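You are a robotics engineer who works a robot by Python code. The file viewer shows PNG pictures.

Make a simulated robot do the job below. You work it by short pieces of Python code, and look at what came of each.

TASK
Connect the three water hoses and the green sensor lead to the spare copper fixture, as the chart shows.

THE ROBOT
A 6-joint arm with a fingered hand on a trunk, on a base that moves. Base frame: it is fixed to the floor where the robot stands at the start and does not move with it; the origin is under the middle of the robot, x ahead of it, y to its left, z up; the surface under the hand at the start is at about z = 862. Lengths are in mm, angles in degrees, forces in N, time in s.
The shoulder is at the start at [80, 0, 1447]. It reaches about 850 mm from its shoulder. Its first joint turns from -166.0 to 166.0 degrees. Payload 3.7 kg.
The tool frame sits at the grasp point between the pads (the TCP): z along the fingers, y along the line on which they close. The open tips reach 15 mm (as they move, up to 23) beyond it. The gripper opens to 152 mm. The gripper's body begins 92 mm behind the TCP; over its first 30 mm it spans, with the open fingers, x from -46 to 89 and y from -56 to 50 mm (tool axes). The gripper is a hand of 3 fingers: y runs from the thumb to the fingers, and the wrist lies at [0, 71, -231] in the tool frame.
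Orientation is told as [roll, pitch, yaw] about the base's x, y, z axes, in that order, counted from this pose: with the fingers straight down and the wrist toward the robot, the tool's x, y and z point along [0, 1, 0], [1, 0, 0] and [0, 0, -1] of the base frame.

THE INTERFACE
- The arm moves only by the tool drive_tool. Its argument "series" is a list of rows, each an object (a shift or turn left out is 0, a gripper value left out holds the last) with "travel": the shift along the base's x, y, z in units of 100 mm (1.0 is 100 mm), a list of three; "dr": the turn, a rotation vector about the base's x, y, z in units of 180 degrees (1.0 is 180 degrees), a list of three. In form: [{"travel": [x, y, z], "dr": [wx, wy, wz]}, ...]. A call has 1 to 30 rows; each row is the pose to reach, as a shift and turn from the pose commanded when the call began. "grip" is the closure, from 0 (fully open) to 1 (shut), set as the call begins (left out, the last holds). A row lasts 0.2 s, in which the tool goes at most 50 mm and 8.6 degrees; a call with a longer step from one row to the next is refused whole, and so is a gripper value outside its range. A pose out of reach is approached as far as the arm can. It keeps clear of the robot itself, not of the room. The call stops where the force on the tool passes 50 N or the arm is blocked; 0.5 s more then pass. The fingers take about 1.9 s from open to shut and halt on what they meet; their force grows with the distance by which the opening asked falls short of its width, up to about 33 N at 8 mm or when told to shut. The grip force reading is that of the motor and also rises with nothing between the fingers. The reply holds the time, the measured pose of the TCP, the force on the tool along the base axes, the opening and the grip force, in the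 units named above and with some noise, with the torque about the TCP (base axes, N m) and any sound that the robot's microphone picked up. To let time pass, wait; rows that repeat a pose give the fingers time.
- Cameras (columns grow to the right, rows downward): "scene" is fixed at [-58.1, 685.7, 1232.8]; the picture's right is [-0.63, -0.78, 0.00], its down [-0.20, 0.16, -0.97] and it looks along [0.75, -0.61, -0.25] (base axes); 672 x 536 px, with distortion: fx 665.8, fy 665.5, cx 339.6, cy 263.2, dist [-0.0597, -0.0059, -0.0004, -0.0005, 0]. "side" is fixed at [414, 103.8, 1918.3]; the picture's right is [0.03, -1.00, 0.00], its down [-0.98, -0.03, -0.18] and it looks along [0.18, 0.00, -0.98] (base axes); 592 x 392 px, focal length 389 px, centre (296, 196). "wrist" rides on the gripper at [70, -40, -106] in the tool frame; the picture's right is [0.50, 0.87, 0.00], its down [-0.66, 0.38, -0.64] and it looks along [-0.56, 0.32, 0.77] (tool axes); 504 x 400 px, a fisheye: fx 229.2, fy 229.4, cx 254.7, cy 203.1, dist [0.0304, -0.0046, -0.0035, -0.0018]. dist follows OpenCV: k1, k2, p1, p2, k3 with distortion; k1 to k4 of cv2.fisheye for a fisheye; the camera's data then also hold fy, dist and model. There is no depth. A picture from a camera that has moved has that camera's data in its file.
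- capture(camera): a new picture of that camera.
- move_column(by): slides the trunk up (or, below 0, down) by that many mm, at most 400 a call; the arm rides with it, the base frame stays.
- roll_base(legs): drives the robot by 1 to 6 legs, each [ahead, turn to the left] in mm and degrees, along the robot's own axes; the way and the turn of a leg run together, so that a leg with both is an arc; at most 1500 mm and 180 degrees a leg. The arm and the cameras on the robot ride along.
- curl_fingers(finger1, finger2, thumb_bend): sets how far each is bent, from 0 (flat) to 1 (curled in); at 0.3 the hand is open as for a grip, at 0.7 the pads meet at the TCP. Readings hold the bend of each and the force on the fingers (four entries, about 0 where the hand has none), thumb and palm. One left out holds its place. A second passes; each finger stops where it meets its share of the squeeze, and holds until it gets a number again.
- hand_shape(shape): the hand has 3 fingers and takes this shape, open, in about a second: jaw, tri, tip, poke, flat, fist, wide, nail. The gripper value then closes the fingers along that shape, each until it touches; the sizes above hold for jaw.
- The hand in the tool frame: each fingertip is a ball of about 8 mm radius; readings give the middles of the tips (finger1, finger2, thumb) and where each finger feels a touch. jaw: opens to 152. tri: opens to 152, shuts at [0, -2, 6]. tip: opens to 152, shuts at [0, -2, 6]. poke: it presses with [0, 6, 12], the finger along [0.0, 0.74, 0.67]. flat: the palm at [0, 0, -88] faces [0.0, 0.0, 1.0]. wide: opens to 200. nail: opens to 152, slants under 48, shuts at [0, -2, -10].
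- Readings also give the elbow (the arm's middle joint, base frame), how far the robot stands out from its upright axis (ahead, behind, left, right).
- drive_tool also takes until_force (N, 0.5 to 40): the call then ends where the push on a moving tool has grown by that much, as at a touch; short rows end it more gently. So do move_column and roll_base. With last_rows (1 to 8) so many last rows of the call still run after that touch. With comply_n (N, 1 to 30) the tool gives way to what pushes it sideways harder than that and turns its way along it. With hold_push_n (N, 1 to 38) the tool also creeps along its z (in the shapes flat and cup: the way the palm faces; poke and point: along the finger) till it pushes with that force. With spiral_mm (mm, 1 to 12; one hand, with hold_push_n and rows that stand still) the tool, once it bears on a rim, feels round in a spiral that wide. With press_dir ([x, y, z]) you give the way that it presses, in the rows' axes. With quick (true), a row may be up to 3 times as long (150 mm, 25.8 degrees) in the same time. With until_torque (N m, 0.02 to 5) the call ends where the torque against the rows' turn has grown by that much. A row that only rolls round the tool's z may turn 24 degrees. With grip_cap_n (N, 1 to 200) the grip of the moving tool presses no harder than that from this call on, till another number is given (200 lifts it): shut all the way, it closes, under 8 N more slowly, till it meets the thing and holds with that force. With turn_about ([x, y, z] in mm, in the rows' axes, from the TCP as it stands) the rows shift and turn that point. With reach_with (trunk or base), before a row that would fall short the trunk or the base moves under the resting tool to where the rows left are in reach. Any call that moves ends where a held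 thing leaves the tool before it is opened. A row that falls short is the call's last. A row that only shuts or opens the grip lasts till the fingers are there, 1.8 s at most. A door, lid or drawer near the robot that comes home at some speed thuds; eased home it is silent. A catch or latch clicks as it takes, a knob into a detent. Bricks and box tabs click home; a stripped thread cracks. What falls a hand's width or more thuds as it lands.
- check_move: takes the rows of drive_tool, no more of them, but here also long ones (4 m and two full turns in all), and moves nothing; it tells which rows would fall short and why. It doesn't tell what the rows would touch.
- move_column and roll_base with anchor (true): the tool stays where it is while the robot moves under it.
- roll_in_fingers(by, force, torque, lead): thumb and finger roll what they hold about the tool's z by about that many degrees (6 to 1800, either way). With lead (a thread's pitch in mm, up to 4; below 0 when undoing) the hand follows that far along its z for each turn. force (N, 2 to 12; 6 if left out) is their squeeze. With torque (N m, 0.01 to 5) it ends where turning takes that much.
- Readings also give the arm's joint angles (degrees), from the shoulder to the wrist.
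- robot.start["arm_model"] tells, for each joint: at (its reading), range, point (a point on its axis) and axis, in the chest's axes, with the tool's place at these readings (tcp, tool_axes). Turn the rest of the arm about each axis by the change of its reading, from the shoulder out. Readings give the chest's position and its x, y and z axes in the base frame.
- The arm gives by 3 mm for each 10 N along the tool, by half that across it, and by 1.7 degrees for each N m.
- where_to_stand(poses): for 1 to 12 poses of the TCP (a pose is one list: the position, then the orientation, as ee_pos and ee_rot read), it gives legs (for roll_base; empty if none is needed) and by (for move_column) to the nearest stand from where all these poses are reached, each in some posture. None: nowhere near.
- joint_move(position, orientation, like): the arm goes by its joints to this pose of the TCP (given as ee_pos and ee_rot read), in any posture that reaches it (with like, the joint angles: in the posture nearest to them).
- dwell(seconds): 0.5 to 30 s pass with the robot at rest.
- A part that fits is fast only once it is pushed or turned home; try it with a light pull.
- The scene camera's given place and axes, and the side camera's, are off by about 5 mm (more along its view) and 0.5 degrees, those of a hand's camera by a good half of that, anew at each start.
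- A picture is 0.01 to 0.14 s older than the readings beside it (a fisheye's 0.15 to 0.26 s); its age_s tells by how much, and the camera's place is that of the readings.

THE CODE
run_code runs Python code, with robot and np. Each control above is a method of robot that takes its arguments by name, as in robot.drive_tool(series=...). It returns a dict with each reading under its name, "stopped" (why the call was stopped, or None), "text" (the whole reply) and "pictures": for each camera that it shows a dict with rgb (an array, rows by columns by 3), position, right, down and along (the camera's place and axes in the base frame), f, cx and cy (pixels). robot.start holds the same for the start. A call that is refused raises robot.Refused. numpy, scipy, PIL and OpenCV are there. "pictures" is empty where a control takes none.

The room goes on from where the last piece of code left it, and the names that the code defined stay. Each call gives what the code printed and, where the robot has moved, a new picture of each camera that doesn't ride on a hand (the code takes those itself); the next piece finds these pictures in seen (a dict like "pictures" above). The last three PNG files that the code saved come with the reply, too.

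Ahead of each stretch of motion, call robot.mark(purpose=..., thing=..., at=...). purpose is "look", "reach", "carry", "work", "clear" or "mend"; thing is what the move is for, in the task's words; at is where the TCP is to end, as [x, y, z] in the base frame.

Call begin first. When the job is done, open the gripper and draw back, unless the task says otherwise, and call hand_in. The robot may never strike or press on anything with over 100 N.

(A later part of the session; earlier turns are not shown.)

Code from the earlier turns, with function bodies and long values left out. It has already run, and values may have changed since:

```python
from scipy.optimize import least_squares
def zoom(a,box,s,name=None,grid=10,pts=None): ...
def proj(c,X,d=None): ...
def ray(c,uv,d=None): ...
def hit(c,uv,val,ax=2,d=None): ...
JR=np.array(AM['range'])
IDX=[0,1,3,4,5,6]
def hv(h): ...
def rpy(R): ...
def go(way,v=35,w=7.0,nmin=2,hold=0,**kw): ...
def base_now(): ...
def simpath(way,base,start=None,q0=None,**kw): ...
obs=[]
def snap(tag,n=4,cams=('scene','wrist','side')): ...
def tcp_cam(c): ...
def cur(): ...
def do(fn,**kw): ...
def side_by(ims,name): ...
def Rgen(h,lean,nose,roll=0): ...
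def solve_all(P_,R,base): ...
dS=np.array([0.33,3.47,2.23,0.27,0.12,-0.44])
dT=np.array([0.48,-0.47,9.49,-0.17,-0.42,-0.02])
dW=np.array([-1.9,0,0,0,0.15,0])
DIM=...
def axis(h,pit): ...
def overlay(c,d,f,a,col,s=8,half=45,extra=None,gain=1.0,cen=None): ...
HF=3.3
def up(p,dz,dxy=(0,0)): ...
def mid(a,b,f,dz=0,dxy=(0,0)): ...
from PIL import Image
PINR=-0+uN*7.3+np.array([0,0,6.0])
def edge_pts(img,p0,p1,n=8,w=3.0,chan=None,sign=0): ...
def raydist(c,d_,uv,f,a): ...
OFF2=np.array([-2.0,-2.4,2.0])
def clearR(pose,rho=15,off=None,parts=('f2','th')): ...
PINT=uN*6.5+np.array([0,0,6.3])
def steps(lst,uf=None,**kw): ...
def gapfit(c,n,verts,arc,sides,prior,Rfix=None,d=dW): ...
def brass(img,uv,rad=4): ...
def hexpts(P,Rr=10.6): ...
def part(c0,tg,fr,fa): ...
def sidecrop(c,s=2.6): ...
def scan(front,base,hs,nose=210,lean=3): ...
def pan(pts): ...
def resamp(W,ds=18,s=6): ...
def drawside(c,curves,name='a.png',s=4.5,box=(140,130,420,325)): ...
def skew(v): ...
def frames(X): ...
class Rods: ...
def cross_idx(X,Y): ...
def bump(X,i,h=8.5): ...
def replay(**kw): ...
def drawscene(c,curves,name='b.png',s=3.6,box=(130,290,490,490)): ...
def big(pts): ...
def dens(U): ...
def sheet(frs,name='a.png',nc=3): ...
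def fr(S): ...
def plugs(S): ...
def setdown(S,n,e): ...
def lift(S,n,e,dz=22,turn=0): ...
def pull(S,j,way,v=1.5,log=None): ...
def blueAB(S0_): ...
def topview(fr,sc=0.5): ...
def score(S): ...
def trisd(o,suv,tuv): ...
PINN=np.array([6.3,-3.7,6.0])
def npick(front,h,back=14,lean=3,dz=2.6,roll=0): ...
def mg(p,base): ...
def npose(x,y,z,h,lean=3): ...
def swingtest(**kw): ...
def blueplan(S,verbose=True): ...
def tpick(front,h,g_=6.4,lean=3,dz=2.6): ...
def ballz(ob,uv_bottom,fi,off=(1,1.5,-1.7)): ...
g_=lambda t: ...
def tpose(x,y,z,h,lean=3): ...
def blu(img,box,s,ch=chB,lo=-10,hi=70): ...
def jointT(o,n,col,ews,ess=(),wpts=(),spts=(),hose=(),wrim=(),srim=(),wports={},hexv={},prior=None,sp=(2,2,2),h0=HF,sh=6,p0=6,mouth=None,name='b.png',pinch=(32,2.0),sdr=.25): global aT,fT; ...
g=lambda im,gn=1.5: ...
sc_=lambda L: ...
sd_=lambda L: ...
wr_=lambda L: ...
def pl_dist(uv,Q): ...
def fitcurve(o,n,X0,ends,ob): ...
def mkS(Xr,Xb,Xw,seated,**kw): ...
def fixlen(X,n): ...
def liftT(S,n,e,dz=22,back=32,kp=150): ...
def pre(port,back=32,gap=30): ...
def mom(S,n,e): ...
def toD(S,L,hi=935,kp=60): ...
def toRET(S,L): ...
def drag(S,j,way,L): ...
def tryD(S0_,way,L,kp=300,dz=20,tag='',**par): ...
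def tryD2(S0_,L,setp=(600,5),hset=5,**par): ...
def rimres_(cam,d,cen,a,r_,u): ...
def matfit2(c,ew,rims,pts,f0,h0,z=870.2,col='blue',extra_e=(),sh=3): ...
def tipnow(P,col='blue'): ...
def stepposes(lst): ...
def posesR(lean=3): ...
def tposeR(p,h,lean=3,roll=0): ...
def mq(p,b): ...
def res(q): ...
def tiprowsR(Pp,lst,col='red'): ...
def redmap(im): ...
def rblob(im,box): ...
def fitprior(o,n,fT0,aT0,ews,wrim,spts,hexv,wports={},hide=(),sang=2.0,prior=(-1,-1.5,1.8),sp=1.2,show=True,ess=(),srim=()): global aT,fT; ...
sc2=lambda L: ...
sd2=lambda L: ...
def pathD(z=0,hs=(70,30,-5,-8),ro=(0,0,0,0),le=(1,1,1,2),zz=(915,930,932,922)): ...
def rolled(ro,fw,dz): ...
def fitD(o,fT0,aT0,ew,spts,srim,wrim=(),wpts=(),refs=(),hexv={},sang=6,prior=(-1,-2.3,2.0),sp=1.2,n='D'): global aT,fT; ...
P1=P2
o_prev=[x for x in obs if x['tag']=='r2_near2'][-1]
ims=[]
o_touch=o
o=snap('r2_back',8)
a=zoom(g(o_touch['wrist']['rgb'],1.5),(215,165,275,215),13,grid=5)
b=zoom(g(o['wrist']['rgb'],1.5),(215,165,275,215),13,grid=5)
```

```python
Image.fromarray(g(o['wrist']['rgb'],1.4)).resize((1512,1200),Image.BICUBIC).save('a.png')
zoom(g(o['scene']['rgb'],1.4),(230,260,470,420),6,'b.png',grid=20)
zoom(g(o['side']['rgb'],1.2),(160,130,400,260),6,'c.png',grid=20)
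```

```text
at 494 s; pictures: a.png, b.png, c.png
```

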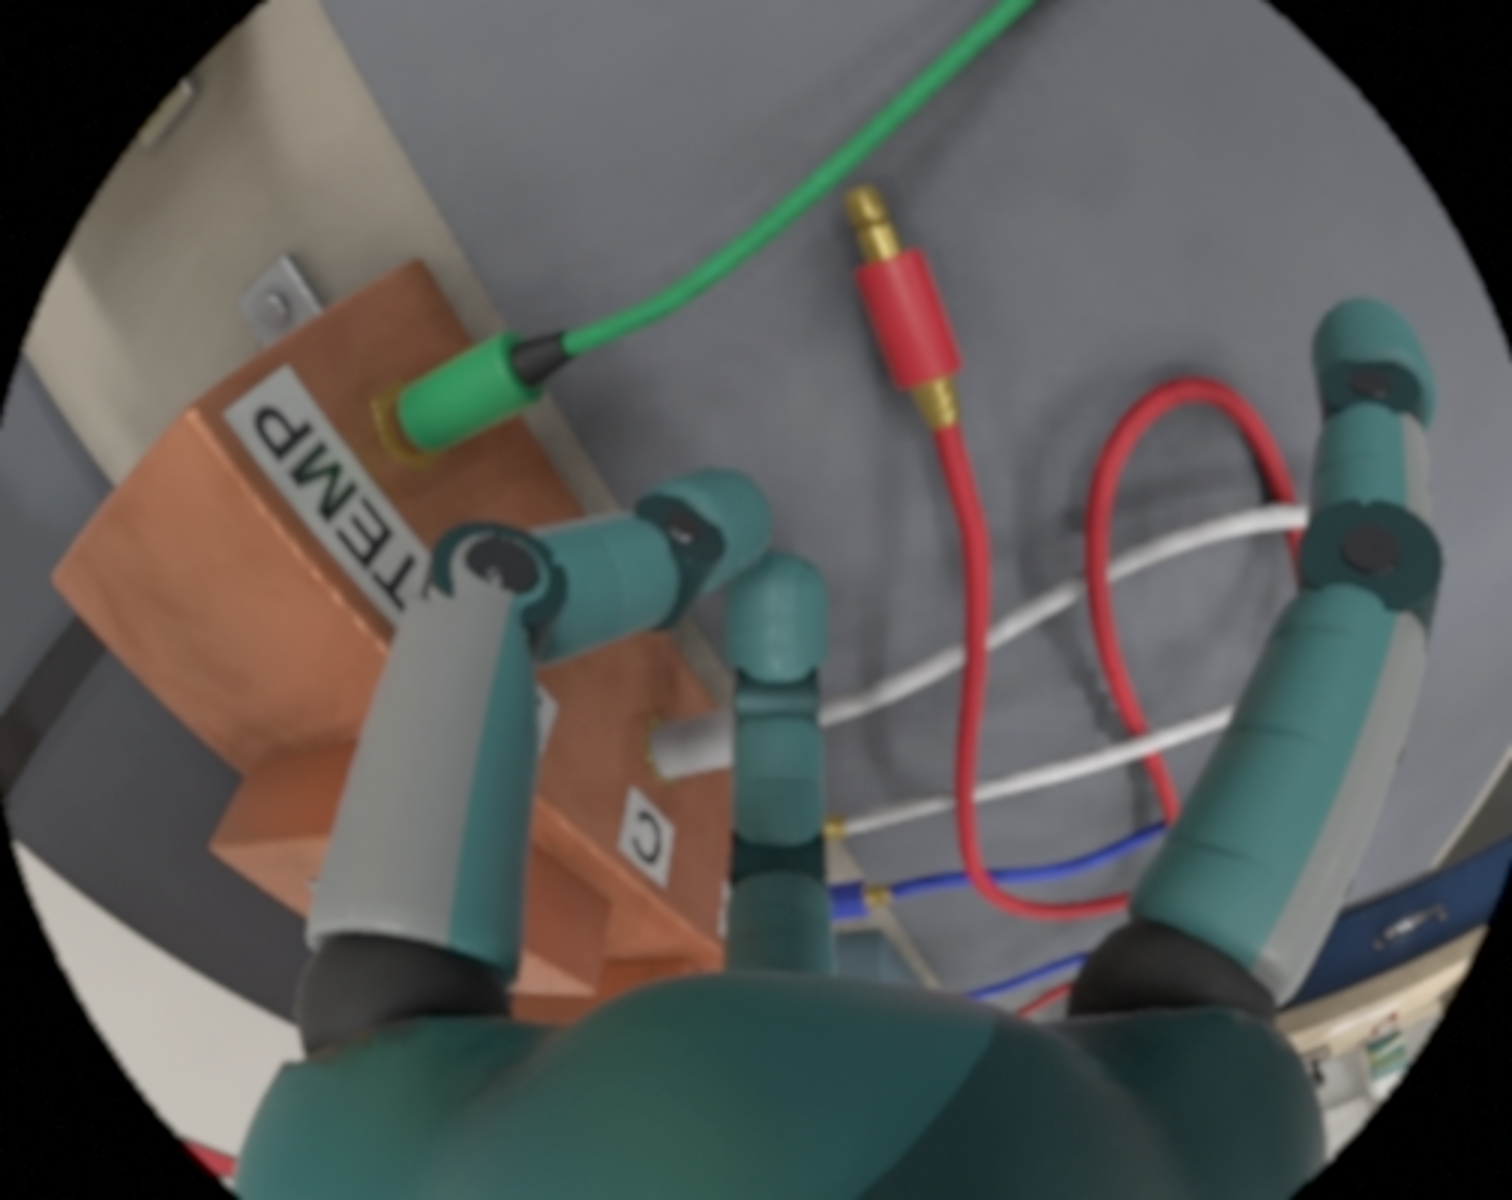

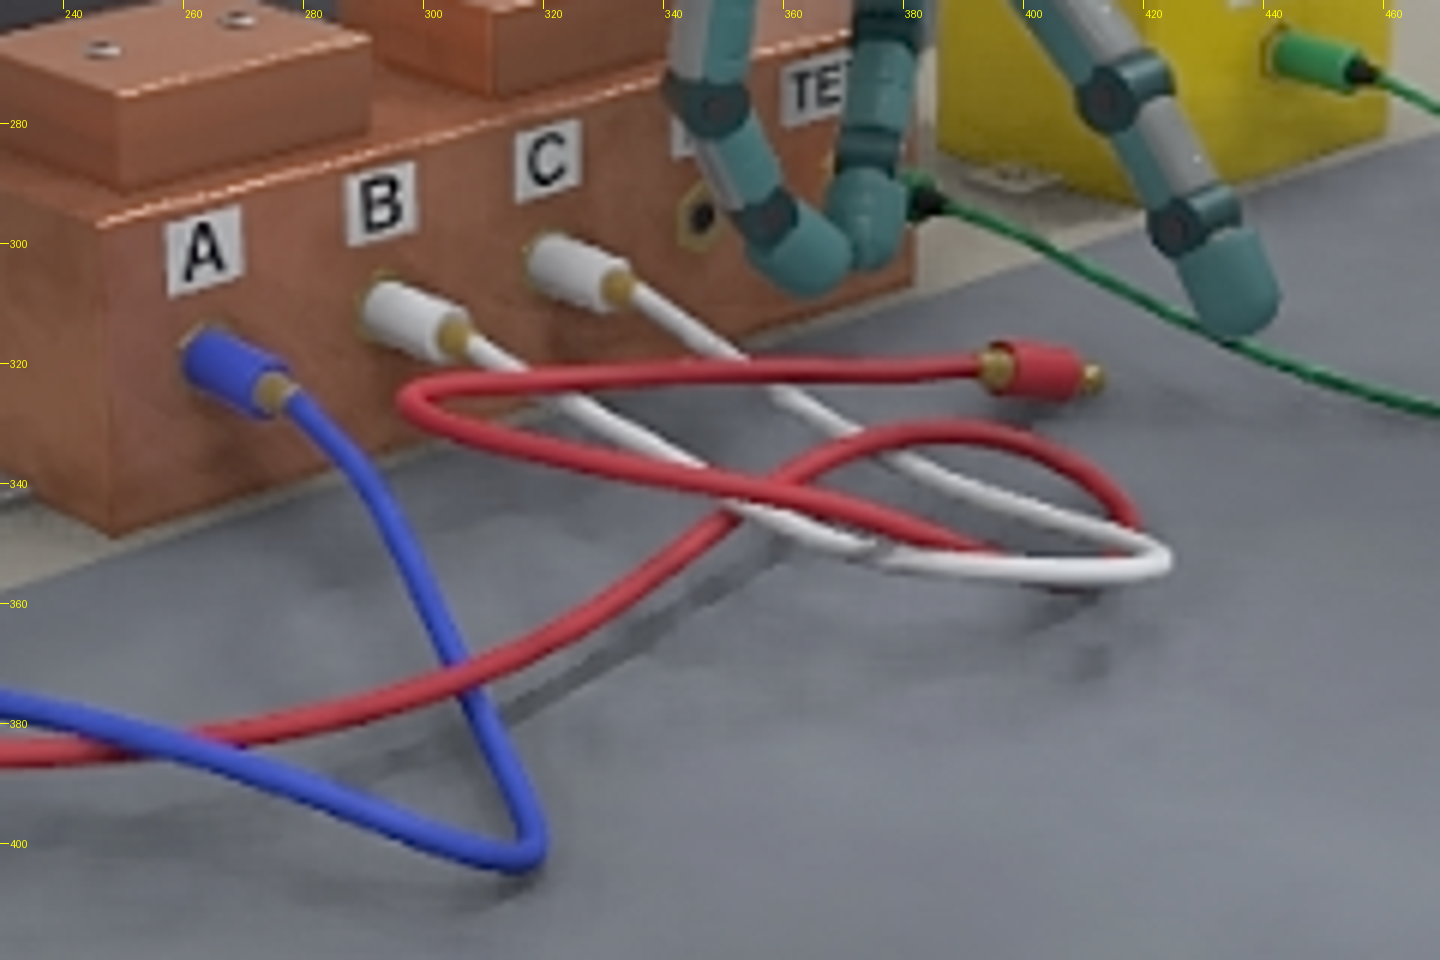

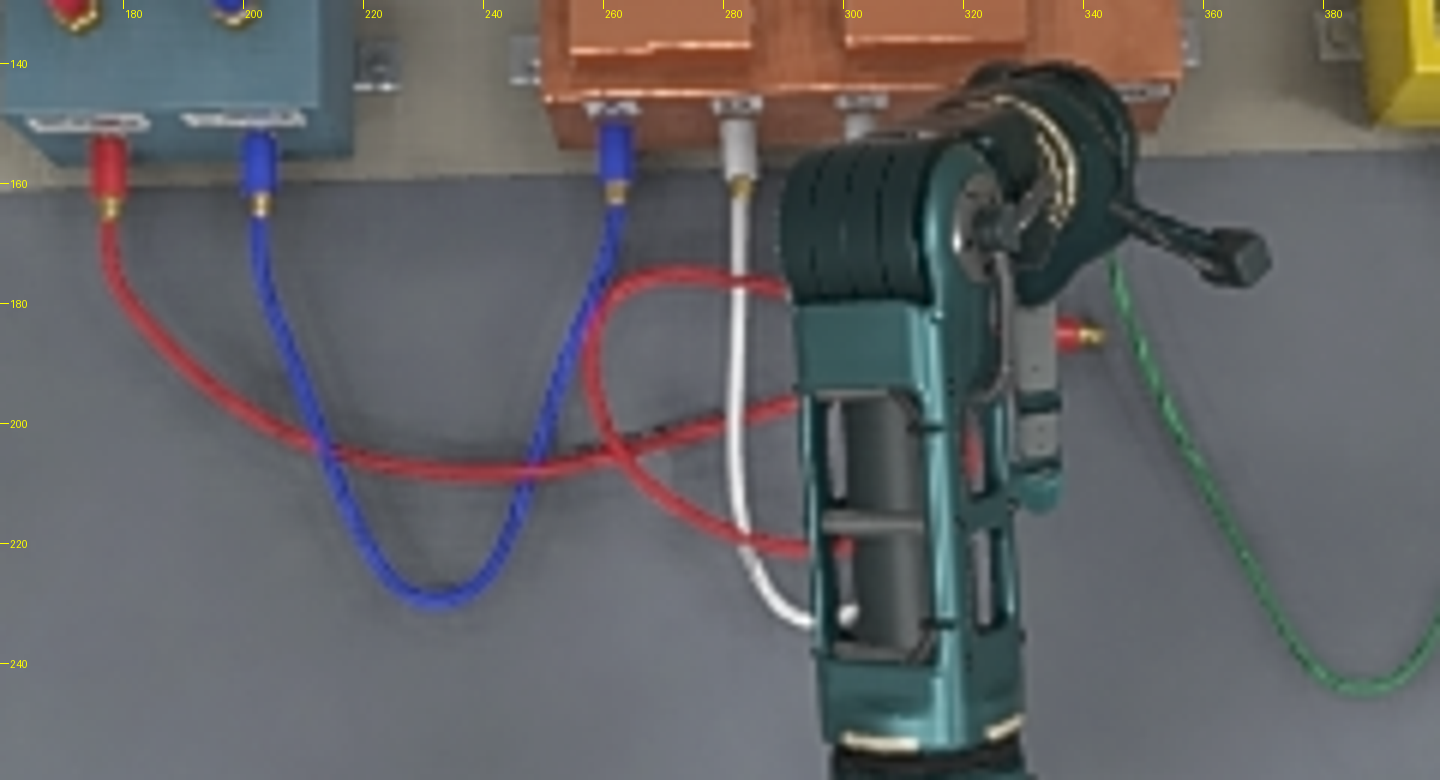

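```python
o=snap('r2_fell',10)
a=zoom(g(o['wrist']['rgb'],1.3),(265,50,345,160),9,grid=10)
b=zoom(g(o['scene']['rgb'],1.5),(380,305,424,340),20,grid=5)
side_by([a,b],'a.png')
tags={x['tag']:x for x in obs}
ims=[zoom(g(tags[t]['wrist']['rgb'],1.4),(150,150,280,260),4,grid=10) for t in ['r1_near','r2_closed2','r2_pre2']]
side_by(ims,'b.png')
print(DIM, PINT, PINR, PINN)
print([x['tag'] for x in obs][-75:])
```

```text
{'green': {'r': 7.2, 'L': 26, 'n': 13.5, 'nr': 1.75}, 'white': {'r': 7.5, 'L': 26, 'n': 16, 'nr': 3.2}, 'red': {'r': 7.5, 'L': 26, 'n': 16, 'nr': 3.2}, 'blue': {'r': 7.5, 'L': 26, 'n': 16, 'nr': 3.2}} [-5.63 -3.25  6.3 ] [-6.32 -3.65  6.  ] [ 6.3 -3.7  6. ]
['w1_hang', 'w1_tail', 'w1_tailgrip', 'w1_push1', 'w1_push2', 'w1_push3', 'w1_pull', 'b1_hov', 'b1_hov2', 'b1_down', 'b1_closed', 'b1_swing', 'b1_set', 'b2_hov', 'b2_down', 'b2_closed', 'b2_set', 'b1_hovR', 'b1_downR', 'b1_closedR', 'b1_pre', 'b1_pre2', 'b1_near', 'b1_in', 'b1_push1', 'b1_push2', 'b1_pull', 'preB2', 'afterA', 'b2_hov', 'b2_low', 'b2_down', 'b2_closedR', 'b2_closedR2', 'b2_pre', 'b2_near', 'b2_in', 'b2_push1', 'b2_push2', 'b2_pull', 'b2_pull2', 'b2_open', 'r1_low', 'r1_down', 'r1_down2', 'r1_closed', 'r1_swing', 'r1_pre', 'r1_pre', 'r1_near', 'r1_in', 'r1_push1', 'r1_open', 'r1_tail', 'r1_push2', 'r1_push3', 'r1_pull', 'r1_done', 'r2_low', 'r2_down', 'r2_closed', 'r2_reopen', 'r2_free', 'r2_free2', 'r2_closed2', 'r2_mid', 'r2_pre', 'r2_pre', 'r2_pre2', 'r2_near', 'r2_near2', 'r2_in1', 'r2_in1b', 'r2_back', 'r2_fell']
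at 494 s; pictures: a.png, b.png
```

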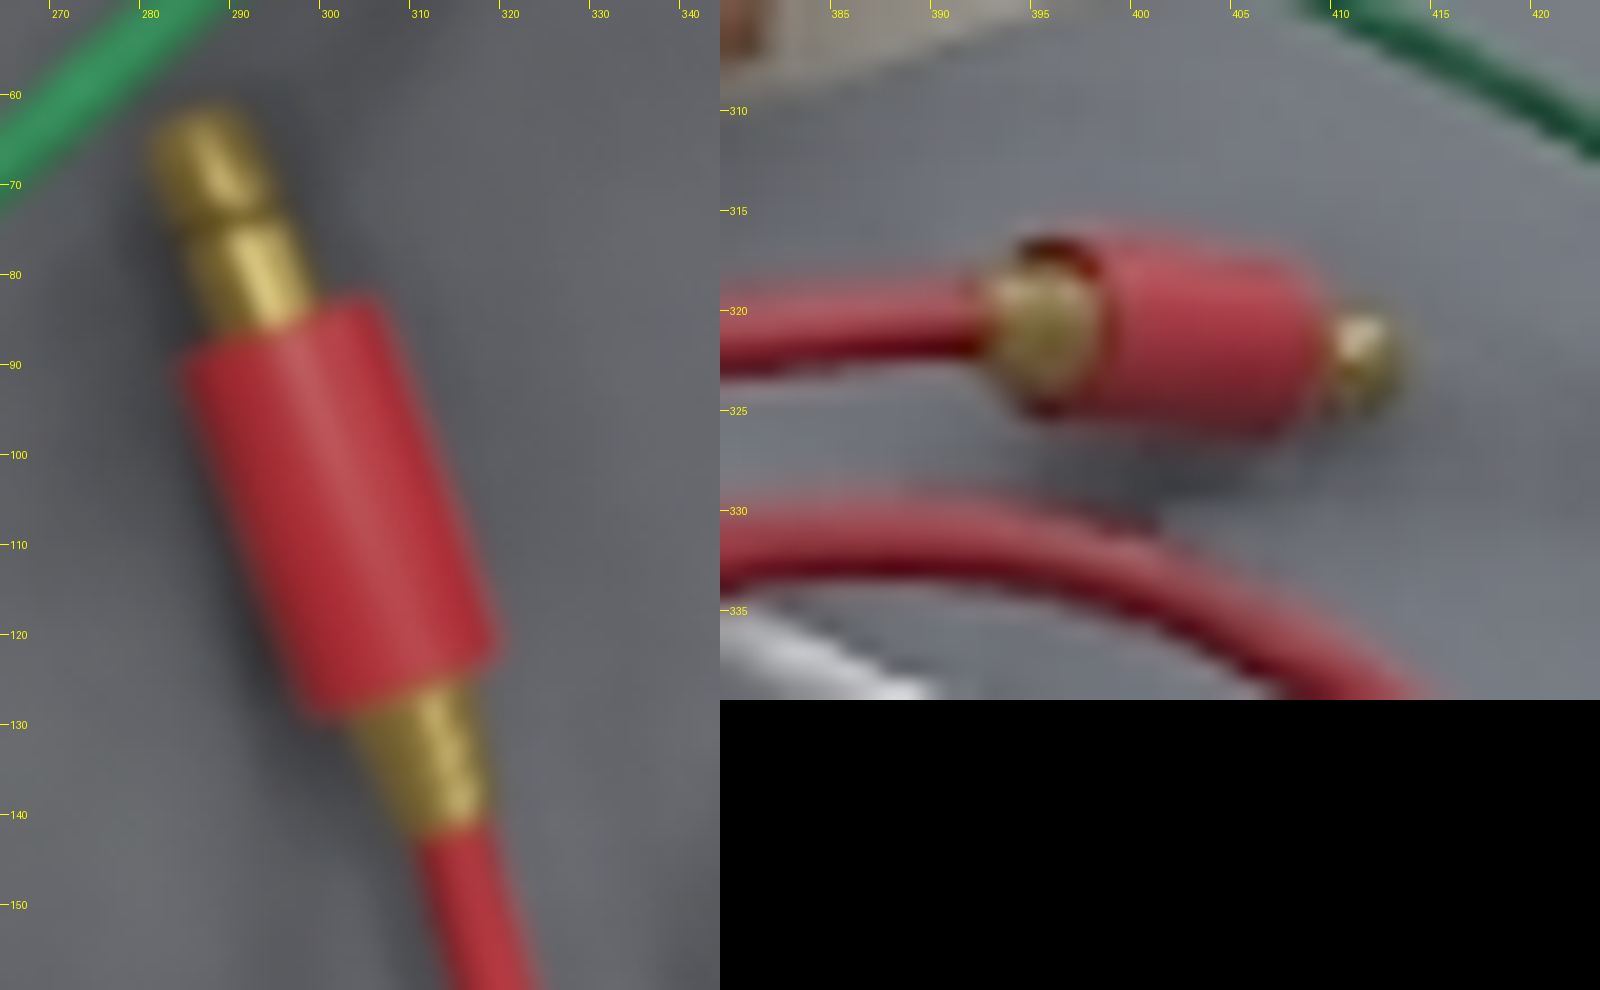

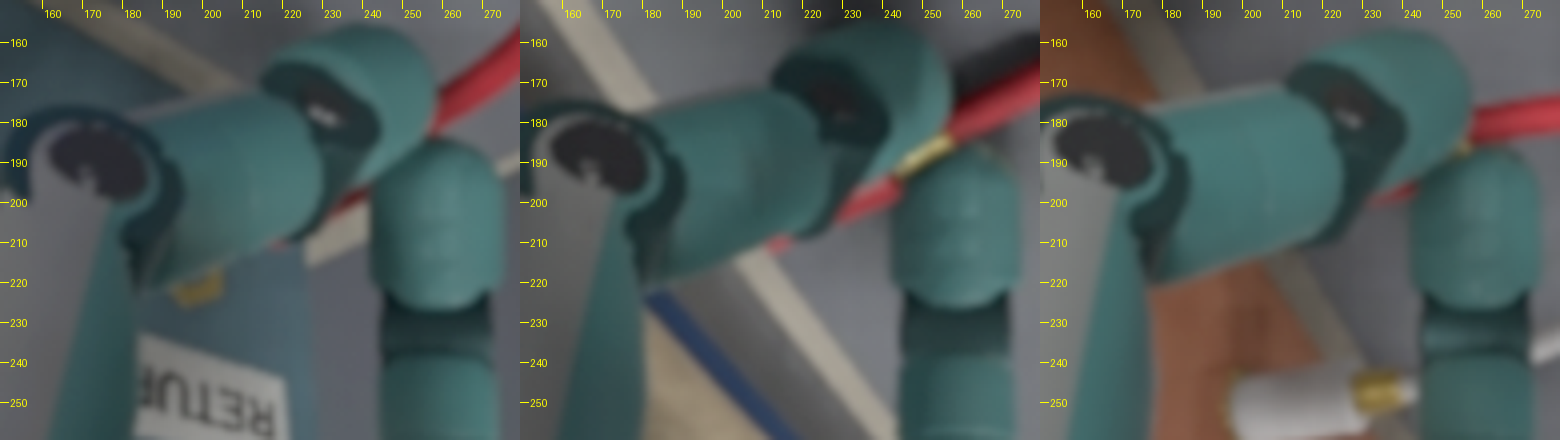

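```python
def fitfree(o,ews,wrim,wpts,ess,spts,srim,f0,h0,p0,prior=(-1,-2.3,2.0),sp=1.2,col='red',L=25.5,name='b.png',nip=None):
    c=o['wrist']; r0=DIM[col]['r']
    def res(q):
        f=q[:3]; a=axis(q[3],q[4]); off=-q[5:8]; R=[(q[5:8]-np.array(prior))/sp,[q[8]/.15],[(q[9]-16)/2],[(q[10]-L)/1],[(q[11]-35.4)/1.5]]
        S=lambda s_:{'tip':-q[9],'rear':q[10],'end':q[11]}.get(s_,s_)
        for e in ews: R.append([(raydist(c,dW,u,f,a)-r0-q[8])/.2 for u in e])
        for s_,r_,uv,sg in wrim: R.append([rimres_(c,dW,f-a*S(s_),a,r_,np.array(uv))/sg])
        for s_,uv,sg in wpts: R.append((proj(c,f-a*S(s_),dW)[0]-np.array(uv))/sg)
        for e in ess: R.append([(raydist(o['scene'],dS,u,f+off,a)-r0+.2)/.5 for u in e])
        for s_,r_,uv,sg in srim: R.append([rimres_(o['scene'],dS,f-a*S(s_)+off,a,r_,np.array(uv))/sg])
        for s_,uv,sg in spts: R.append((proj(o['scene'],f-a*S(s_)+off,dS)[0]-np.array(uv))/sg)
        return np.concatenate(R)
    s=least_squares(res,np.r_[f0,h0,p0,prior,0,16,L,35.4]+1e-3); q=s.x; sd=np.sqrt(np.diag(np.linalg.inv(s.jac.T@s.jac)))
    print('q',q.round(1),'\nsd',sd.round(1),'rms %.2f'%np.std(s.fun)); f=q[:3]; a=axis(q[3],q[4]); off=-q[5:8]
    ex=[(f-a*q[11],3.6,'cyan')]
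    if name: side_by([overlay(c,dW,f,a,col,s=7,half=55,extra=ex,gain=1.3),overlay(o['scene'],dS,f+off,a,col,s=17,half=22,gain=1.5,extra=[(e[0]+off,e[1],e[2]) for e in ex])],name)
    return f,a,q
W=o['wrist']['rgb']; RC=(1,-.5,-.5)
e1=edge_pts(W,(285.3,92),(297.3,126),8,3,RC); e2=edge_pts(W,(307.3,85.5),(319.3,118),8,3,RC)
S_=o['scene']['rgb']; es1=edge_pts(S_,(399,316.2),(406,317.3),4,2,RC); es2=edge_pts(S_,(398,325.6),(406,326.4),4,2,RC)
print(e1.round(1).tolist(),e2.round(1).tolist(),es1.round(1).tolist(),es2.round(1).tolist())
f,a,q=fitfree(o,[e1,e2],[(0,7.5,(295,85.8),.6),(0,7.5,(289,87.7),.6),(0,7.5,(301,83.7),.6),('rear',7.5,(310,126.3),.6),('rear',7.5,(304,128.3),.6),('rear',7.5,(316,124.5),.6),('tip',3.2,(286,62),.8)],[('end',(315,141.8),.8)],[es1,es2],[('end',(393.2,320.7),1.0),('tip',(412,322.7),1.0)],[(0,7.5,(409.8,322),.6)],(635,-10,873),-95,-10)
print('tip',f+a*q[9],'rear',f-a*q[10],'pinch',f-a*32)
print(hit(o['side'],(342.5,185.3),870,2,dT))
```

```text
[[285.3, 92.0], [287.0, 96.9], [288.7, 101.7], [290.5, 106.6], [292.3, 111.4], [294.1, 116.2], [295.9, 121.0], [297.7, 125.9]] [[307.5, 85.4], [309.2, 90.1], [311.0, 94.7], [312.7, 99.3], [314.4, 104.0], [316.1, 108.6], [317.6, 113.3], [319.1, 118.1]] [[399.0, 316.1], [401.3, 316.5], [403.7, 317.0], [406.0, 317.4]] [[398.0, 325.6], [400.7, 325.5], [403.4, 325.8], [406.0, 325.9]]
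q [643.2 -17.4 871.8 -85.7 -18.3  -1.3  -2.6   2.5  -0.2  16.1  28.   37.3] 
sd [0.1 0.3 1.1 0.4 1.2 0.9 1.  1.1 0.1 0.5 0.4 0.6] rms 0.71
tip [644.33 -32.64 866.72] rear [641.2    9.11 880.58] pinch [640.92  12.93 881.85]
[644.2  -25.45 870.  ]
at 494 s; pictures: b.png
```

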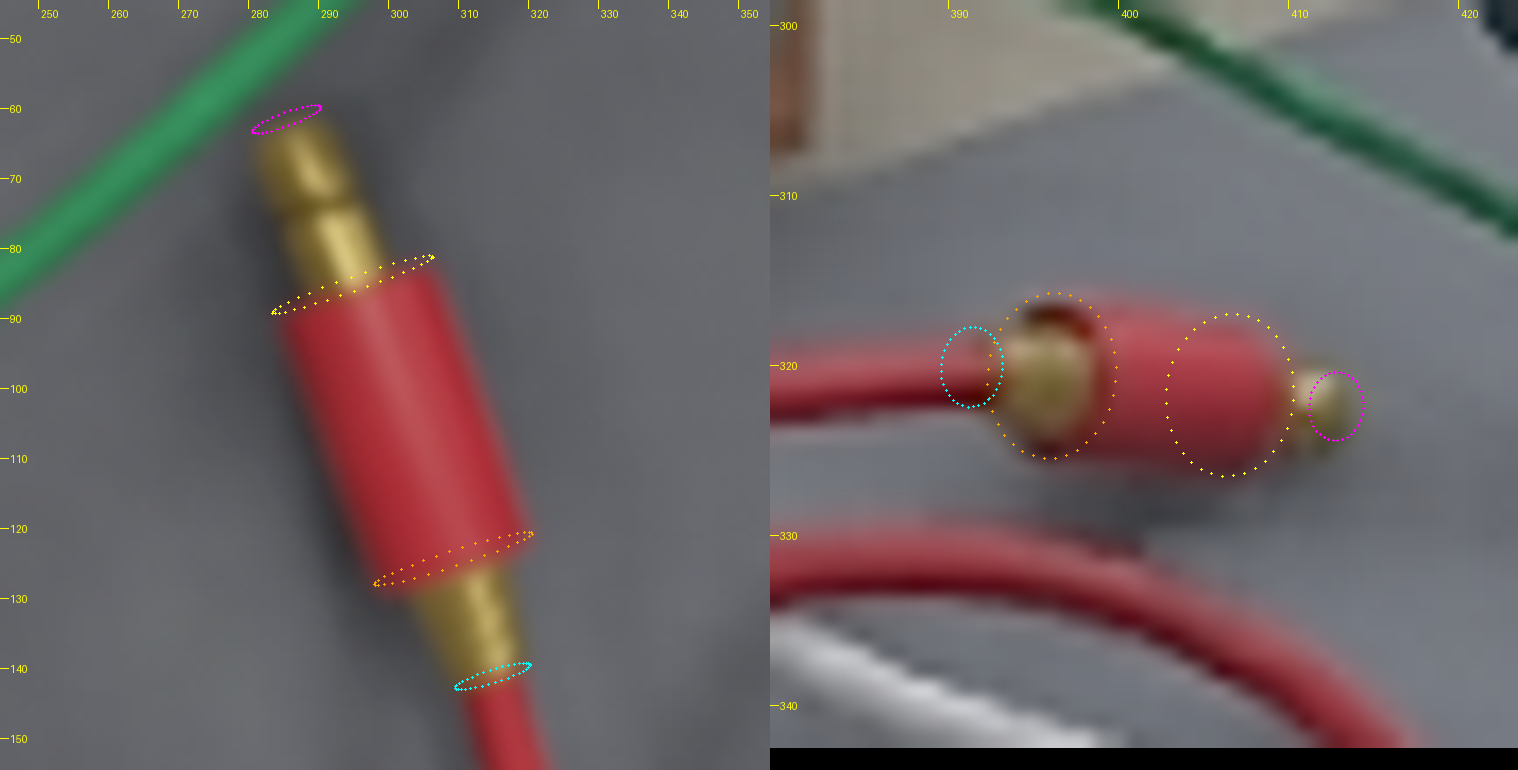

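```python
ims=[zoom(g(o_touch['wrist']['rgb'],1.5),(110,100,200,170),9,grid=10),zoom(g(o['wrist']['rgb'],1.5),(110,100,200,170),9,grid=10)]
side_by(ims,'a.png')
x=tags['r2_low']; Image.fromarray(g(x['wrist']['rgb'],1.3)).resize((1008,800),Image.BICUBIC).save('b.png')
x=tags['r2_pre']; Image.fromarray(g(x['wrist']['rgb'],1.3)).resize((1512,1200),Image.BICUBIC).save('c.png')
print(dW,dS)
# top-line measure of the present plug
c=o['wrist']
for nm,uv,r_ in [('tip',(286,62),2.0),('front',(295,85.8),7.3),('rear',(310,126.3),7.3),('end',(315,141.8),3.6)]:
    p,v=ray(c,uv,dW); 
    # closest approach to the axis
    A=np.array([v,-a]).T; t=np.linalg.lstsq(A,f-p,rcond=None)[0]; X=p+v*(t[0]-r_/np.sqrt(1-(v@a)**2))
    print(nm,'s=%.1f'%((f-X)@a),'angle',np.degrees(np.arccos(v@a)).round(1),'dist',t[0].round(1))
```

```text
[-1.9   0.    0.    0.    0.15  0.  ] [ 0.33  3.47  2.23  0.27  0.12 -0.44]
tip s=-15.2 angle 79.2 dist 150.1
front s=1.0 angle 85.3 dist 148.0
rear s=26.6 angle 95.8 dist 148.2
end s=37.2 angle 99.7 dist 149.6
at 494 s; pictures: a.png, b.png, c.png
```

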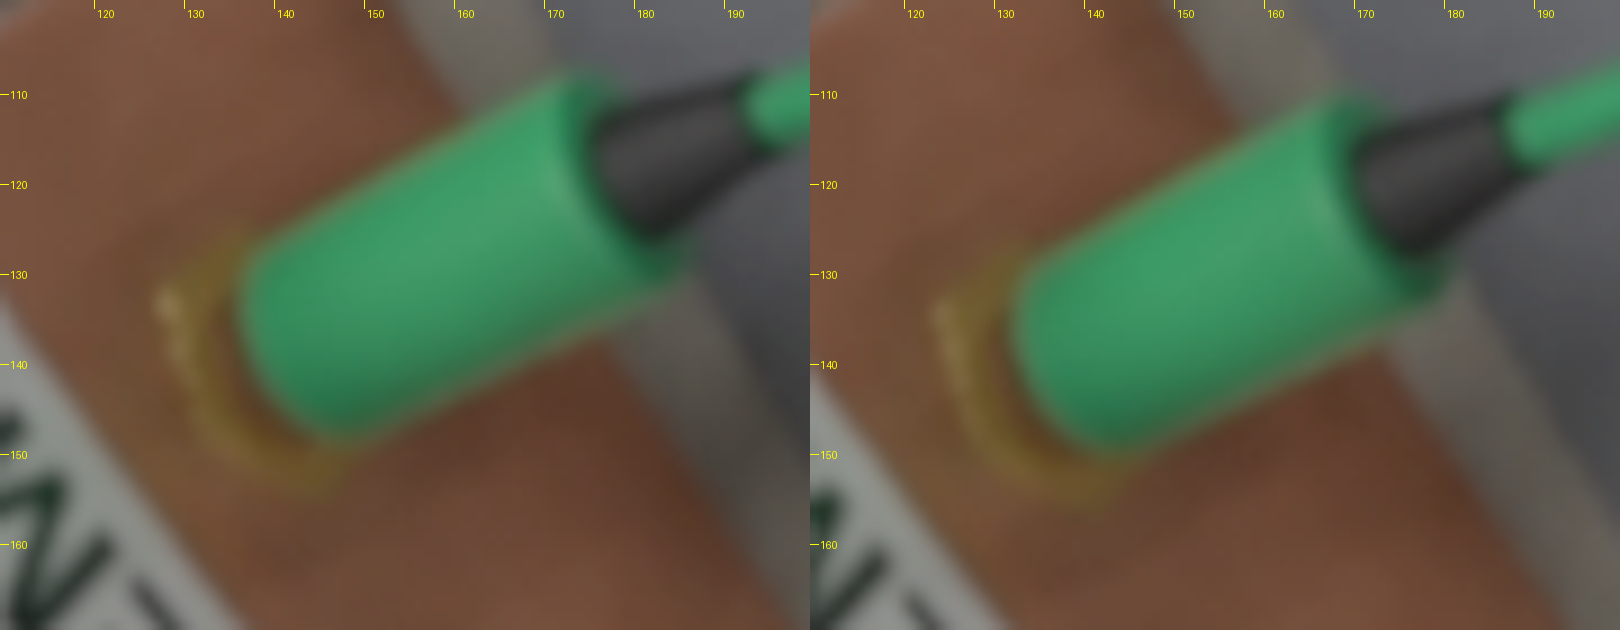

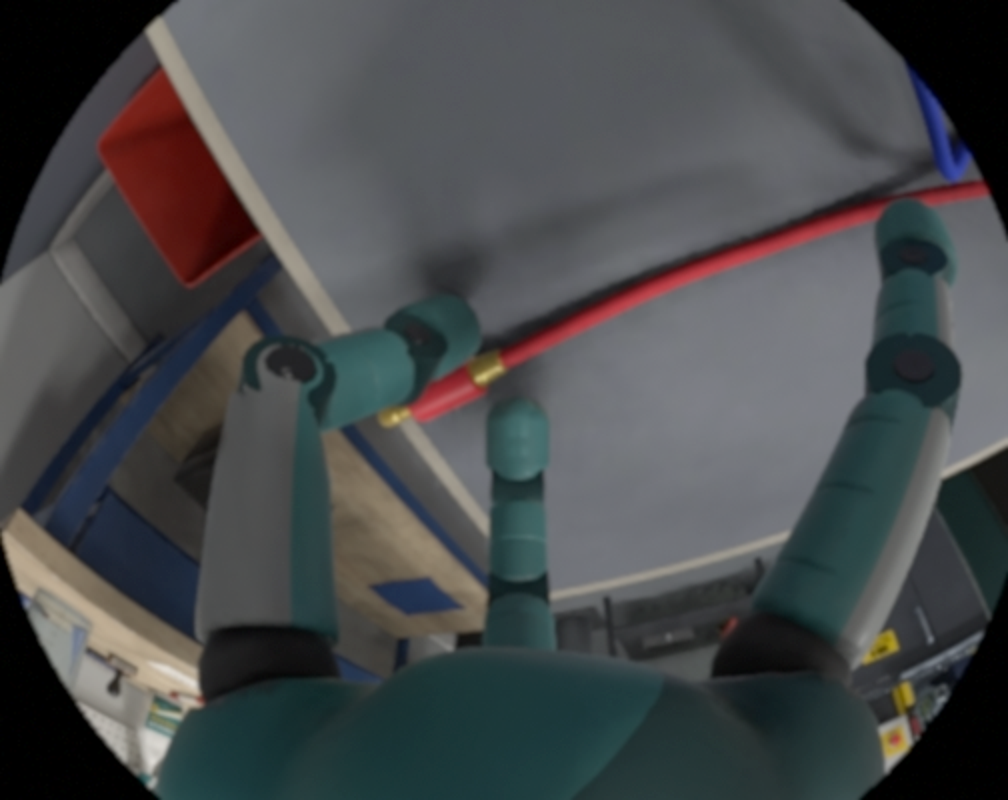

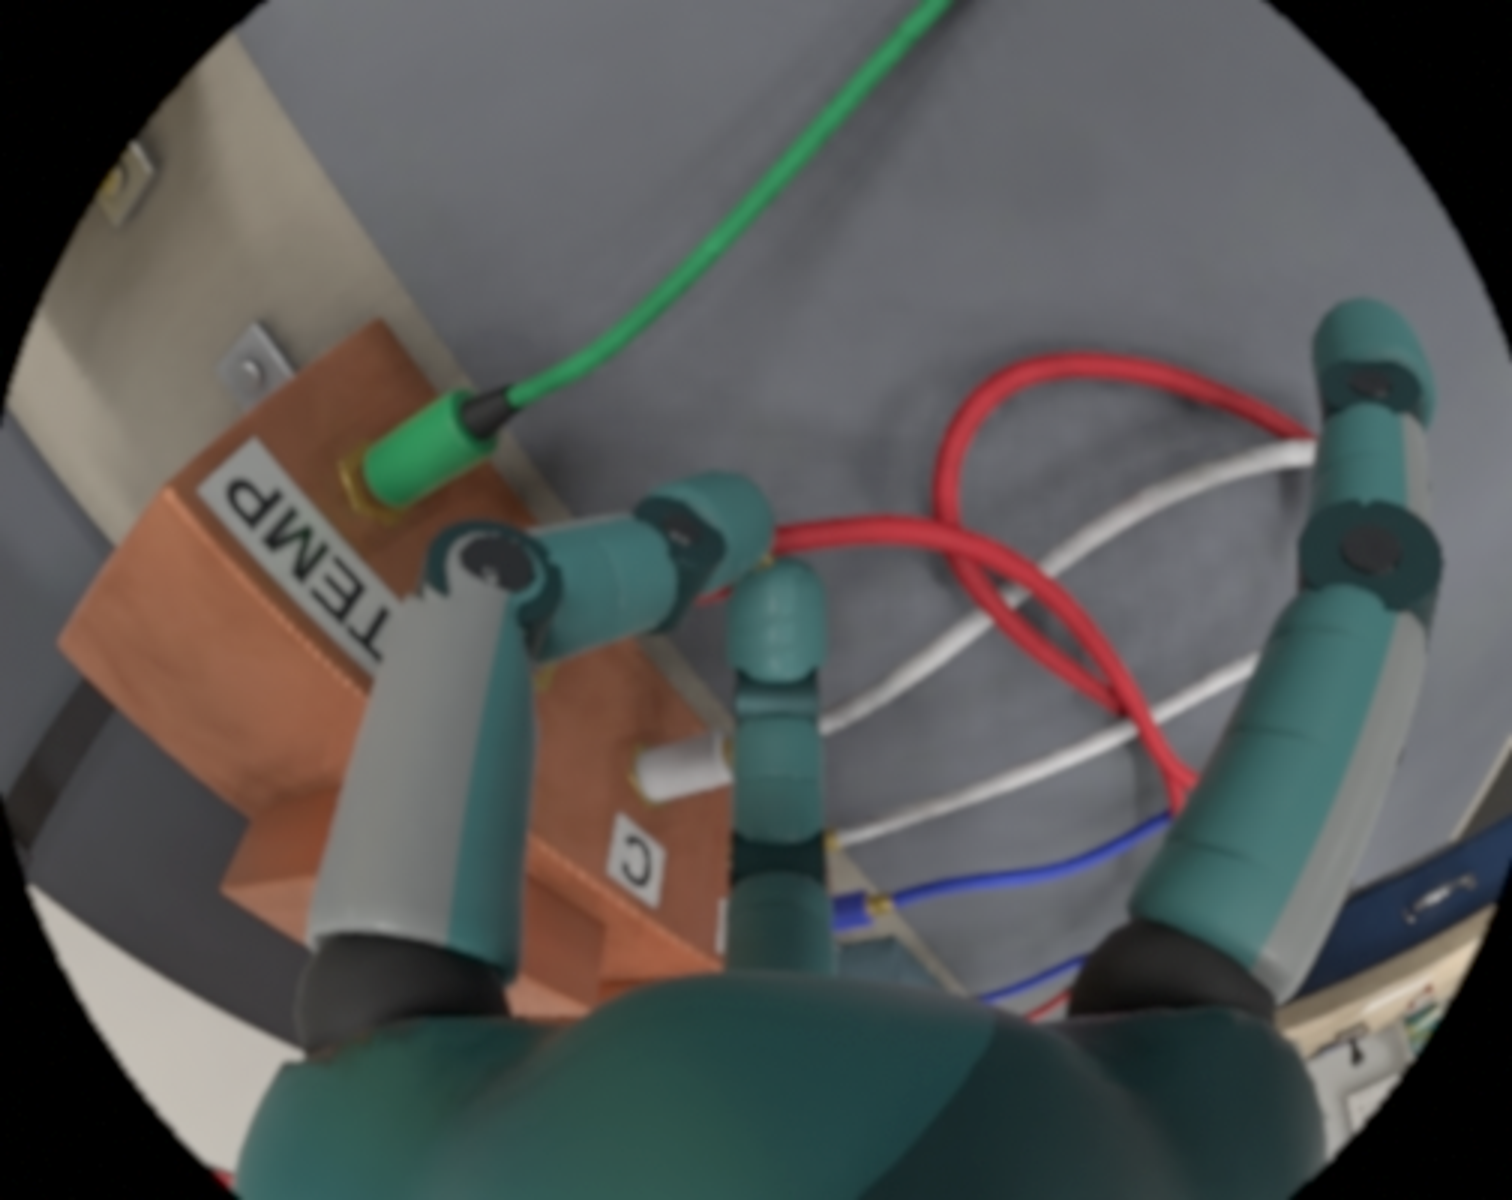

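```python
c=o['wrist']; P_,R_=tcp_cam(c)
for nose in (198,202,206,210):
    for rl in (8,0,-8):
        at=np.array([np.cos(np.radians(nose))*np.cos(np.radians(rl)),np.sin(np.radians(nose))*np.cos(np.radians(rl)),np.sin(np.radians(rl))])
        print(nose,rl,[proj(c,P_+R_@(PINT+at*s_),dW)[0].round(0).tolist() for s_ in (-3.5,6.5,32.5,48.5,53)])
# present plug, corrected by the top-line measure
fF=f-a*0.9; aF=a.copy(); hF=np.degrees(np.arctan2(a[1],a[0])); 
pinF=fF-aF*(25.8+6.6); print(fF,pinF,hF)
def tposeN(p,h,lean,nose,roll=0):
    R=Rgen(h,lean,nose,roll); return (np.array(p,float)-R@PINT,R)
for lean in (-18,-12,-6,0):
    gp=tposeN(pinF,hF,lean,206); print(lean,gp[0].round(1),rpy(gp[1]).round(1),mq(gp,base_now()),clearR(gp,rho=18))
    # finger1 tip height and place
    print('   f1',(gp[0]+gp[1]@np.array([98.9,57.8,-12.4])).round(0),'th',(gp[0]+gp[1]@np.array([0,-21.6,6])).round(0),'f2',(gp[0]+gp[1]@np.array([-19.2,11,6])).round(0))
```

```text
198 8 [[254.0, 186.0], [243.0, 194.0], [217.0, 210.0], [203.0, 219.0], [200.0, 221.0]]
198 0 [[254.0, 186.0], [243.0, 195.0], [215.0, 215.0], [201.0, 226.0], [197.0, 229.0]]
198 -8 [[254.0, 185.0], [243.0, 195.0], [215.0, 219.0], [200.0, 232.0], [196.0, 236.0]]
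202 8 [[255.0, 187.0], [242.0, 193.0], [214.0, 208.0], [200.0, 216.0], [196.0, 219.0]]
202 0 [[255.0, 186.0], [242.0, 194.0], [213.0, 213.0], [198.0, 223.0], [194.0, 226.0]]
202 -8 [[255.0, 186.0], [242.0, 195.0], [212.0, 218.0], [196.0, 230.0], [192.0, 233.0]]
206 8 [[255.0, 187.0], [242.0, 193.0], [212.0, 206.0], [196.0, 214.0], [192.0, 216.0]]
206 0 [[255.0, 186.0], [242.0, 194.0], [211.0, 211.0], [194.0, 220.0], [190.0, 223.0]]
206 -8 [[255.0, 186.0], [242.0, 195.0], [210.0, 215.0], [193.0, 227.0], [188.0, 230.0]]
210 8 [[255.0, 187.0], [241.0, 192.0], [210.0, 204.0], [193.0, 211.0], [189.0, 213.0]]
210 0 [[255.0, 187.0], [241.0, 193.0], [209.0, 209.0], [191.0, 218.0], [186.0, 220.0]]
210 -8 [[255.0, 186.0], [241.0, 194.0], [208.0, 213.0], [189.0, 224.0], [185.0, 227.0]]
[643.12 -16.51 872.07] [640.82  14.16 882.26] -85.72100341631709
-18 [641.   18.4 890.3] [16.3 -7.8 29.2] e70 w-13 r123 {'f2': 45.2, 'th': 106.1}
   f1 [642. 124. 937.] th [622.  10. 882.] f2 [660.  10. 881.]
-12 [640.9  19.2 889.8] [10.8 -5.2 29.8] e72 w-13 r126 {'f2': 45.3, 'th': 106.1}
   f1 [641. 129. 926.] th [622.  10. 882.] f2 [660.  10. 881.]
-6 [640.8  20.  889.2] [ 5.4 -2.6 30.2] e73 w-14 r130 {'f2': 45.4, 'th': 106.1}
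   f1 [641. 133. 913.] th [622.  10. 882.] f2 [660.  10. 882.]
0 [640.8  20.7 888.6] [ 0.   0.  30.3] e73 w-14 r133 {'f2': 45.5, 'th': 106.1}
   f1 [641. 135. 901.] th [622.  10. 883.] f2 [660.  10. 883.]
at 494 s; pictures: none, as the robot has not moved
```

```python
b0=base_now(); print(b0)
```

```text
(213.2, -0.6, np.float64(34.381340228618726), 1433.1)
at 494 s; pictures: none, as the robot has not moved
```

```python
pinD=P1-hv(HF)*(48.5+3)
print(JR[IDX])
for dz in (0,40):
    b=(b0[0],b0[1],b0[2],b0[3]+dz)
    for roll in (-25,-20,-15,-10,0,10):
        gp=tposeN(pinF,hF,-14,206,roll); pp=tposeN(pinD,HF,4,208,roll); ph=tposeN(P1-hv(HF)*32.5,HF,4,208,roll)
        print(dz,roll,'grasp',mq(gp,b),'| port',mq(pp,b),'| home',mq(ph,b),clearR(ph,rho=8),'f1z',(gp[0]+gp[1]@np.array([98.9,57.8,-12.4])).round(0))
for dx,dy in [(0,0),(30,0),(0,-60),(30,-60),(-30,0)]:
    b=(b0[0]+dx,b0[1]+dy,b0[2],1473); print(dx,dy,mq(tposeN(pinF,hF,-14,206,0),b))
```

```text
[[-164.  164.]
 [ -66.  124.]
 [   2.  147.]
 [-164.  164.]
 [-115.   55.]
 [-172.  172.]]
0 -25 grasp far | port e81 w28 r67 | home e76 w29 r68 {'f2': 8.1, 'th': 13.9} f1z [661. 129. 921.]
0 -20 grasp far | port e85 w29 r65 | home e81 w30 r65 {'f2': 8.1, 'th': 13.5} f1z [657. 128. 924.]
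0 -15 grasp e38 w-10 r128 | port e89 w30 r62 | home e84 w31 r63 {'f2': 8.1, 'th': 13.1} f1z [653. 128. 926.]
0 -10 grasp e53 w-13 r126 | port e91 w31 r60 | home e87 w32 r60 {'f2': 8.1, 'th': 12.5} f1z [650. 128. 927.]
0 0 grasp e72 w-13 r125 | port e95 w32 r55 | home e91 w33 r56 {'f2': 8.5, 'th': 11.1} f1z [641. 127. 930.]
0 10 grasp e85 w-9 r125 | port e97 w32 r51 | home e92 w33 r52 {'f2': 10.2, 'th': 10.7} f1z [633. 127. 930.]
40 -25 grasp far | port e71 w32 r75 | home e65 w33 r77 {'f2': 8.1, 'th': 13.9} f1z [661. 129. 921.]
40 -20 grasp far | port e75 w34 r72 | home e70 w35 r73 {'f2': 8.1, 'th': 13.5} f1z [657. 128. 924.]
40 -15 grasp far | port e79 w35 r69 | home e75 w36 r70 {'f2': 8.1, 'th': 13.1} f1z [653. 128. 926.]
40 -10 grasp e36 w-1 r130 | port e83 w36 r66 | home e78 w38 r67 {'f2': 8.1, 'th': 12.5} f1z [650. 128. 927.]
40 0 grasp e61 w-4 r128 | port e87 w38 r61 | home e83 w40 r61 {'f2': 8.5, 'th': 11.1} f1z [641. 127. 930.]
40 10 grasp e76 w0 r127 | port e89 w40 r55 | home e84 w41 r55 {'f2': 10.2, 'th': 10.7} f1z [633. 127. 930.]
0 0 e61 w-4 r128
30 0 e71 w-7 r126
0 -60 e62 w-6 r137
30 -60 e72 w-9 r136
-30 0 e49 w0 r129
at 494 s; pictures: none, as the robot has not moved
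```

```python
for dz in (0,20,40):
    b=(b0[0],b0[1],b0[2],b0[3]+dz)
    print(dz,[(roll,mq(tposeN(pinF,hF,-19,206,roll),b)) for roll in (12,16,20,24,28)])
b=(b0[0],b0[1],b0[2],b0[3]+40)
gp=tposeN(pinF,hF,-19,206,20)
def along(p,d): return (p[0]+p[1][:,2]*d,p[1])
hov=along(gp,-16)
st=up(cur(),40)
way=[mid(st,hov,.5,dz=6),hov]
q0=solve_all(st[0],st[1],b)[0]
print(simpath(way+[gp],b,start=st,q0=q0,v=35,w=7)[0])
for t in np.linspace(0,1,6):
    p=mid(st,hov,t,dz=6*np.sin(np.pi*t)); print(p[0].round(0),'f1',(p[0]+p[1]@np.array([98.9,57.8,-12.4])).round(0),'th',(p[0]+p[1]@np.array([0,-21.6,6])).round(0),'f2',(p[0]+p[1]@np.array([-19.2,11,6])).round(0),'cam',(p[0]+p[1]@np.array([70,-40,-106])).round(0),clearR(p,rho=18))
p=gp;print(p[0].round(0),rpy(p[1]).round(1),'f1',(p[0]+p[1]@np.array([98.9,57.8,-12.4])).round(0),'th',(p[0]+p[1]@np.array([0,-21.6,6])).round(0),'f2',(p[0]+p[1]@np.array([-19.2,11,6])).round(0),'cam',(p[0]+p[1]@np.array([70,-40,-106])).round(0))
# hose path by triangulating wrist and scene
def tri_line(uvw,uvs_list):
    p,v=ray(o['wrist'],uvw,dW); best=None
    for t in np.arange(90,260,.5):
        X=p+v*t; u=proj(o['scene'],X-OFF2,dS)[0]; d=np.abs(np.interp(u[0],uvs_list[:,0],uvs_list[:,1])-u[1])
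        if best is None or d<best[0]: best=(d,X)
    return best[1].round(0)
hs=np.array([(300,324),(320,322.3),(350,321),(370,321),(392,320.7)])
for uv in [(320,160),(325,190),(324,220),(321,260)]: print(tri_line(uv,hs))
print('green lead',[hit(o['wrist'],uv,z,2,dW).round(0) for uv,z in [((230,97),890),((270,63),880)]])
```

```text
0 [(12, 'e85 w-7 r122'), (16, 'e90 w-5 r121'), (20, 'e93 w-2 r121'), (24, 'e96 w1 r121'), (28, 'e99 w5 r121')]
20 [(12, 'e81 w-3 r122'), (16, 'e85 w-1 r122'), (20, 'e89 w2 r122'), (24, 'e92 w5 r121'), (28, 'e95 w9 r121')]
40 [(12, 'e77 w0 r123'), (16, 'e81 w3 r123'), (20, 'e85 w6 r122'), (24, 'e88 w9 r122'), (28, 'e91 w13 r121')]
[33, 31, 28, 25, 22, 19, 17, 14, 11, 9, 7, 5, 4, 3, 2, 3, 6]
[679.  26. 951.] f1 [566.   5. 956.] th [694.   9. 946.] f2 [687.  47. 946.] cam [ 646.  -51. 1055.] {'f2': 39.0, 'th': 33.2}
[670.  23. 945.] f1 [556.  39. 953.] th [678.   4. 938.] f2 [684.  41. 942.] cam [ 614.  -51. 1041.] {'f2': 39.2, 'th': 48.3}
[661.  20. 938.] f1 [558.  71. 953.] th [662.   0. 928.] f2 [680.  33. 936.] cam [ 585.  -42. 1028.] {'f2': 39.9, 'th': 66.1}
[652.  18. 929.] f1 [571.  96. 953.] th [647.  -0. 916.] f2 [674.  24. 927.] cam [ 560.  -27. 1014.] {'f2': 42.6, 'th': 81.9}
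[643.  15. 917.] f1 [592. 112. 954.] th [632.   1. 903.] f2 [665.  14. 915.] cam [ 542.   -8. 1001.] {'f2': 49.5, 'th': 96.8}
[633.  12. 904.] f1 [617. 116. 953.] th [619.   4. 889.] f2 [655.   4. 901.] cam [531.  13. 989.] {'f2': 64.8, 'th': 109.8}
[638.  18. 890.] [  8.  -26.2  31.8] f1 [622. 121. 939.] th [624.  10. 875.] f2 [659.  10. 887.] cam [536.  19. 975.]
[640.  32. 885.]
[641.  54. 890.]
[646.  79. 894.]
[655. 123. 901.]
green lead [array([679., -26., 890.]), array([653., -36., 880.])]
at 494 s; pictures: none, as the robot has not moved
```

```python
gp=tposeN(pinF,hF,-19,206,22); hov=along(gp,-14)
robot.mark(purpose='mend',thing='fallen red hose plug, grasp its ferrule again',at=gp[0].tolist())
r=do('curl_fingers',finger2=0.632,thumb_bend=0.632)
r=do('move_column',by=40)
way=[mid(cur(),hov,.5,dz=4),hov]
print(simpath(way+[gp],base_now(),v=35,w=7)[0])
r=go(way,v=35,w=7)
print(hov[0].round(1),rpy(hov[1]).round(1))
o=snap('r2_hov3',8)
a_=zoom(g(o['wrist']['rgb'],1.3),(170,140,290,240),7,grid=10)
b_=zoom(g(o['scene']['rgb'],1.5),(375,295,425,340),15,grid=5)
side_by([a_,b_],'a.png')
```

```text
stopped: None | time=495.2 ee_pos=[680.6, 26.1, 909.0] ee_rot=[-3.2, 2.1, 130.3] contact_force=[0.3, -0.6, 0.5] mean force=[-0.21, -0.37, -0.11] moment=[0.01, -0.01, 0.04] bend=[0.01, 0.63, 0.63] finger forces=[0.1, 0.0, 0.0, 0.1, 0.0, 0.0] fingertips=[[98.9, 57.8, -12.4], [-19.6, 11.0, 6.7], [0.1, -20.7, 6.3]] joint angles=[28.7, 7.5, 0.0, 98.3, -32.5, -78.6, -124.9] robot x, y, heading=[216.8, 0.7, 34.7] chest position=[213.1, -0.7, 1433.1]
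  tcp [679.1  25.7 911.2] [ -3.1   2.  130.7]
stopped: None | time=496.3 ee_pos=[680.9, 26.3, 947.4] ee_rot=[-3.2, 2.1, 130.3] contact_force=[0.5, -0.6, -0.4] moment=[0.02, -0.02, 0.01] bend=[0.01, 0.63, 0.63] finger forces=[0.0, 0.0, 0.0, 0.1, 0.0, 0.0] fingertips=[[98.9, 57.8, -12.4], [-19.6, 11.0, 6.7], [0.1, -20.7, 6.3]] joint angles=[28.6, 7.5, 0.0, 98.1, -32.6, -78.4, -124.8] robot x, y, heading=[216.8, 0.7, 34.7] chest position=[214.7, -0.8, 1473.7]
  tcp [680.1  24.4 949. ] [ -3.2   2.  130.8]
[34, 32, 29, 26, 24, 21, 18, 16, 13, 11, 9, 7, 6, 5, 5, 5, 8]
stopped: None | time=500.0 ee_pos=[632.9, 14.7, 902.0] ee_rot=[7.3, -27.8, 31.9] contact_force=[0.2, -0.2, 1.3] moment=[0.03, 0.0, -0.01] bend=[0.01, 0.63, 0.63] finger forces=[0.1, 0.1, 0.0, 0.0, 0.0, 0.0] fingertips=[[98.9, 57.8, -12.4], [-19.6, 11.0, 6.7], [0.1, -20.7, 6.3]] joint angles=[47.5, 7.0, 0.0, 90.5, -5.1, -110.2, -50.3] robot x, y, heading=[216.8, 0.7, 34.7] chest position=[214.4, -1.0, 1473.7]
  >> joints allow a turn about the tool's z of: [10.0, -120.0]
  tcp [633.6  14.8 902.7] [  7.1 -28.   32.2]
[633.3  13.1 902.2] [  7.  -28.   32.3]
at 500 s; pictures: scene, side, a.png
```

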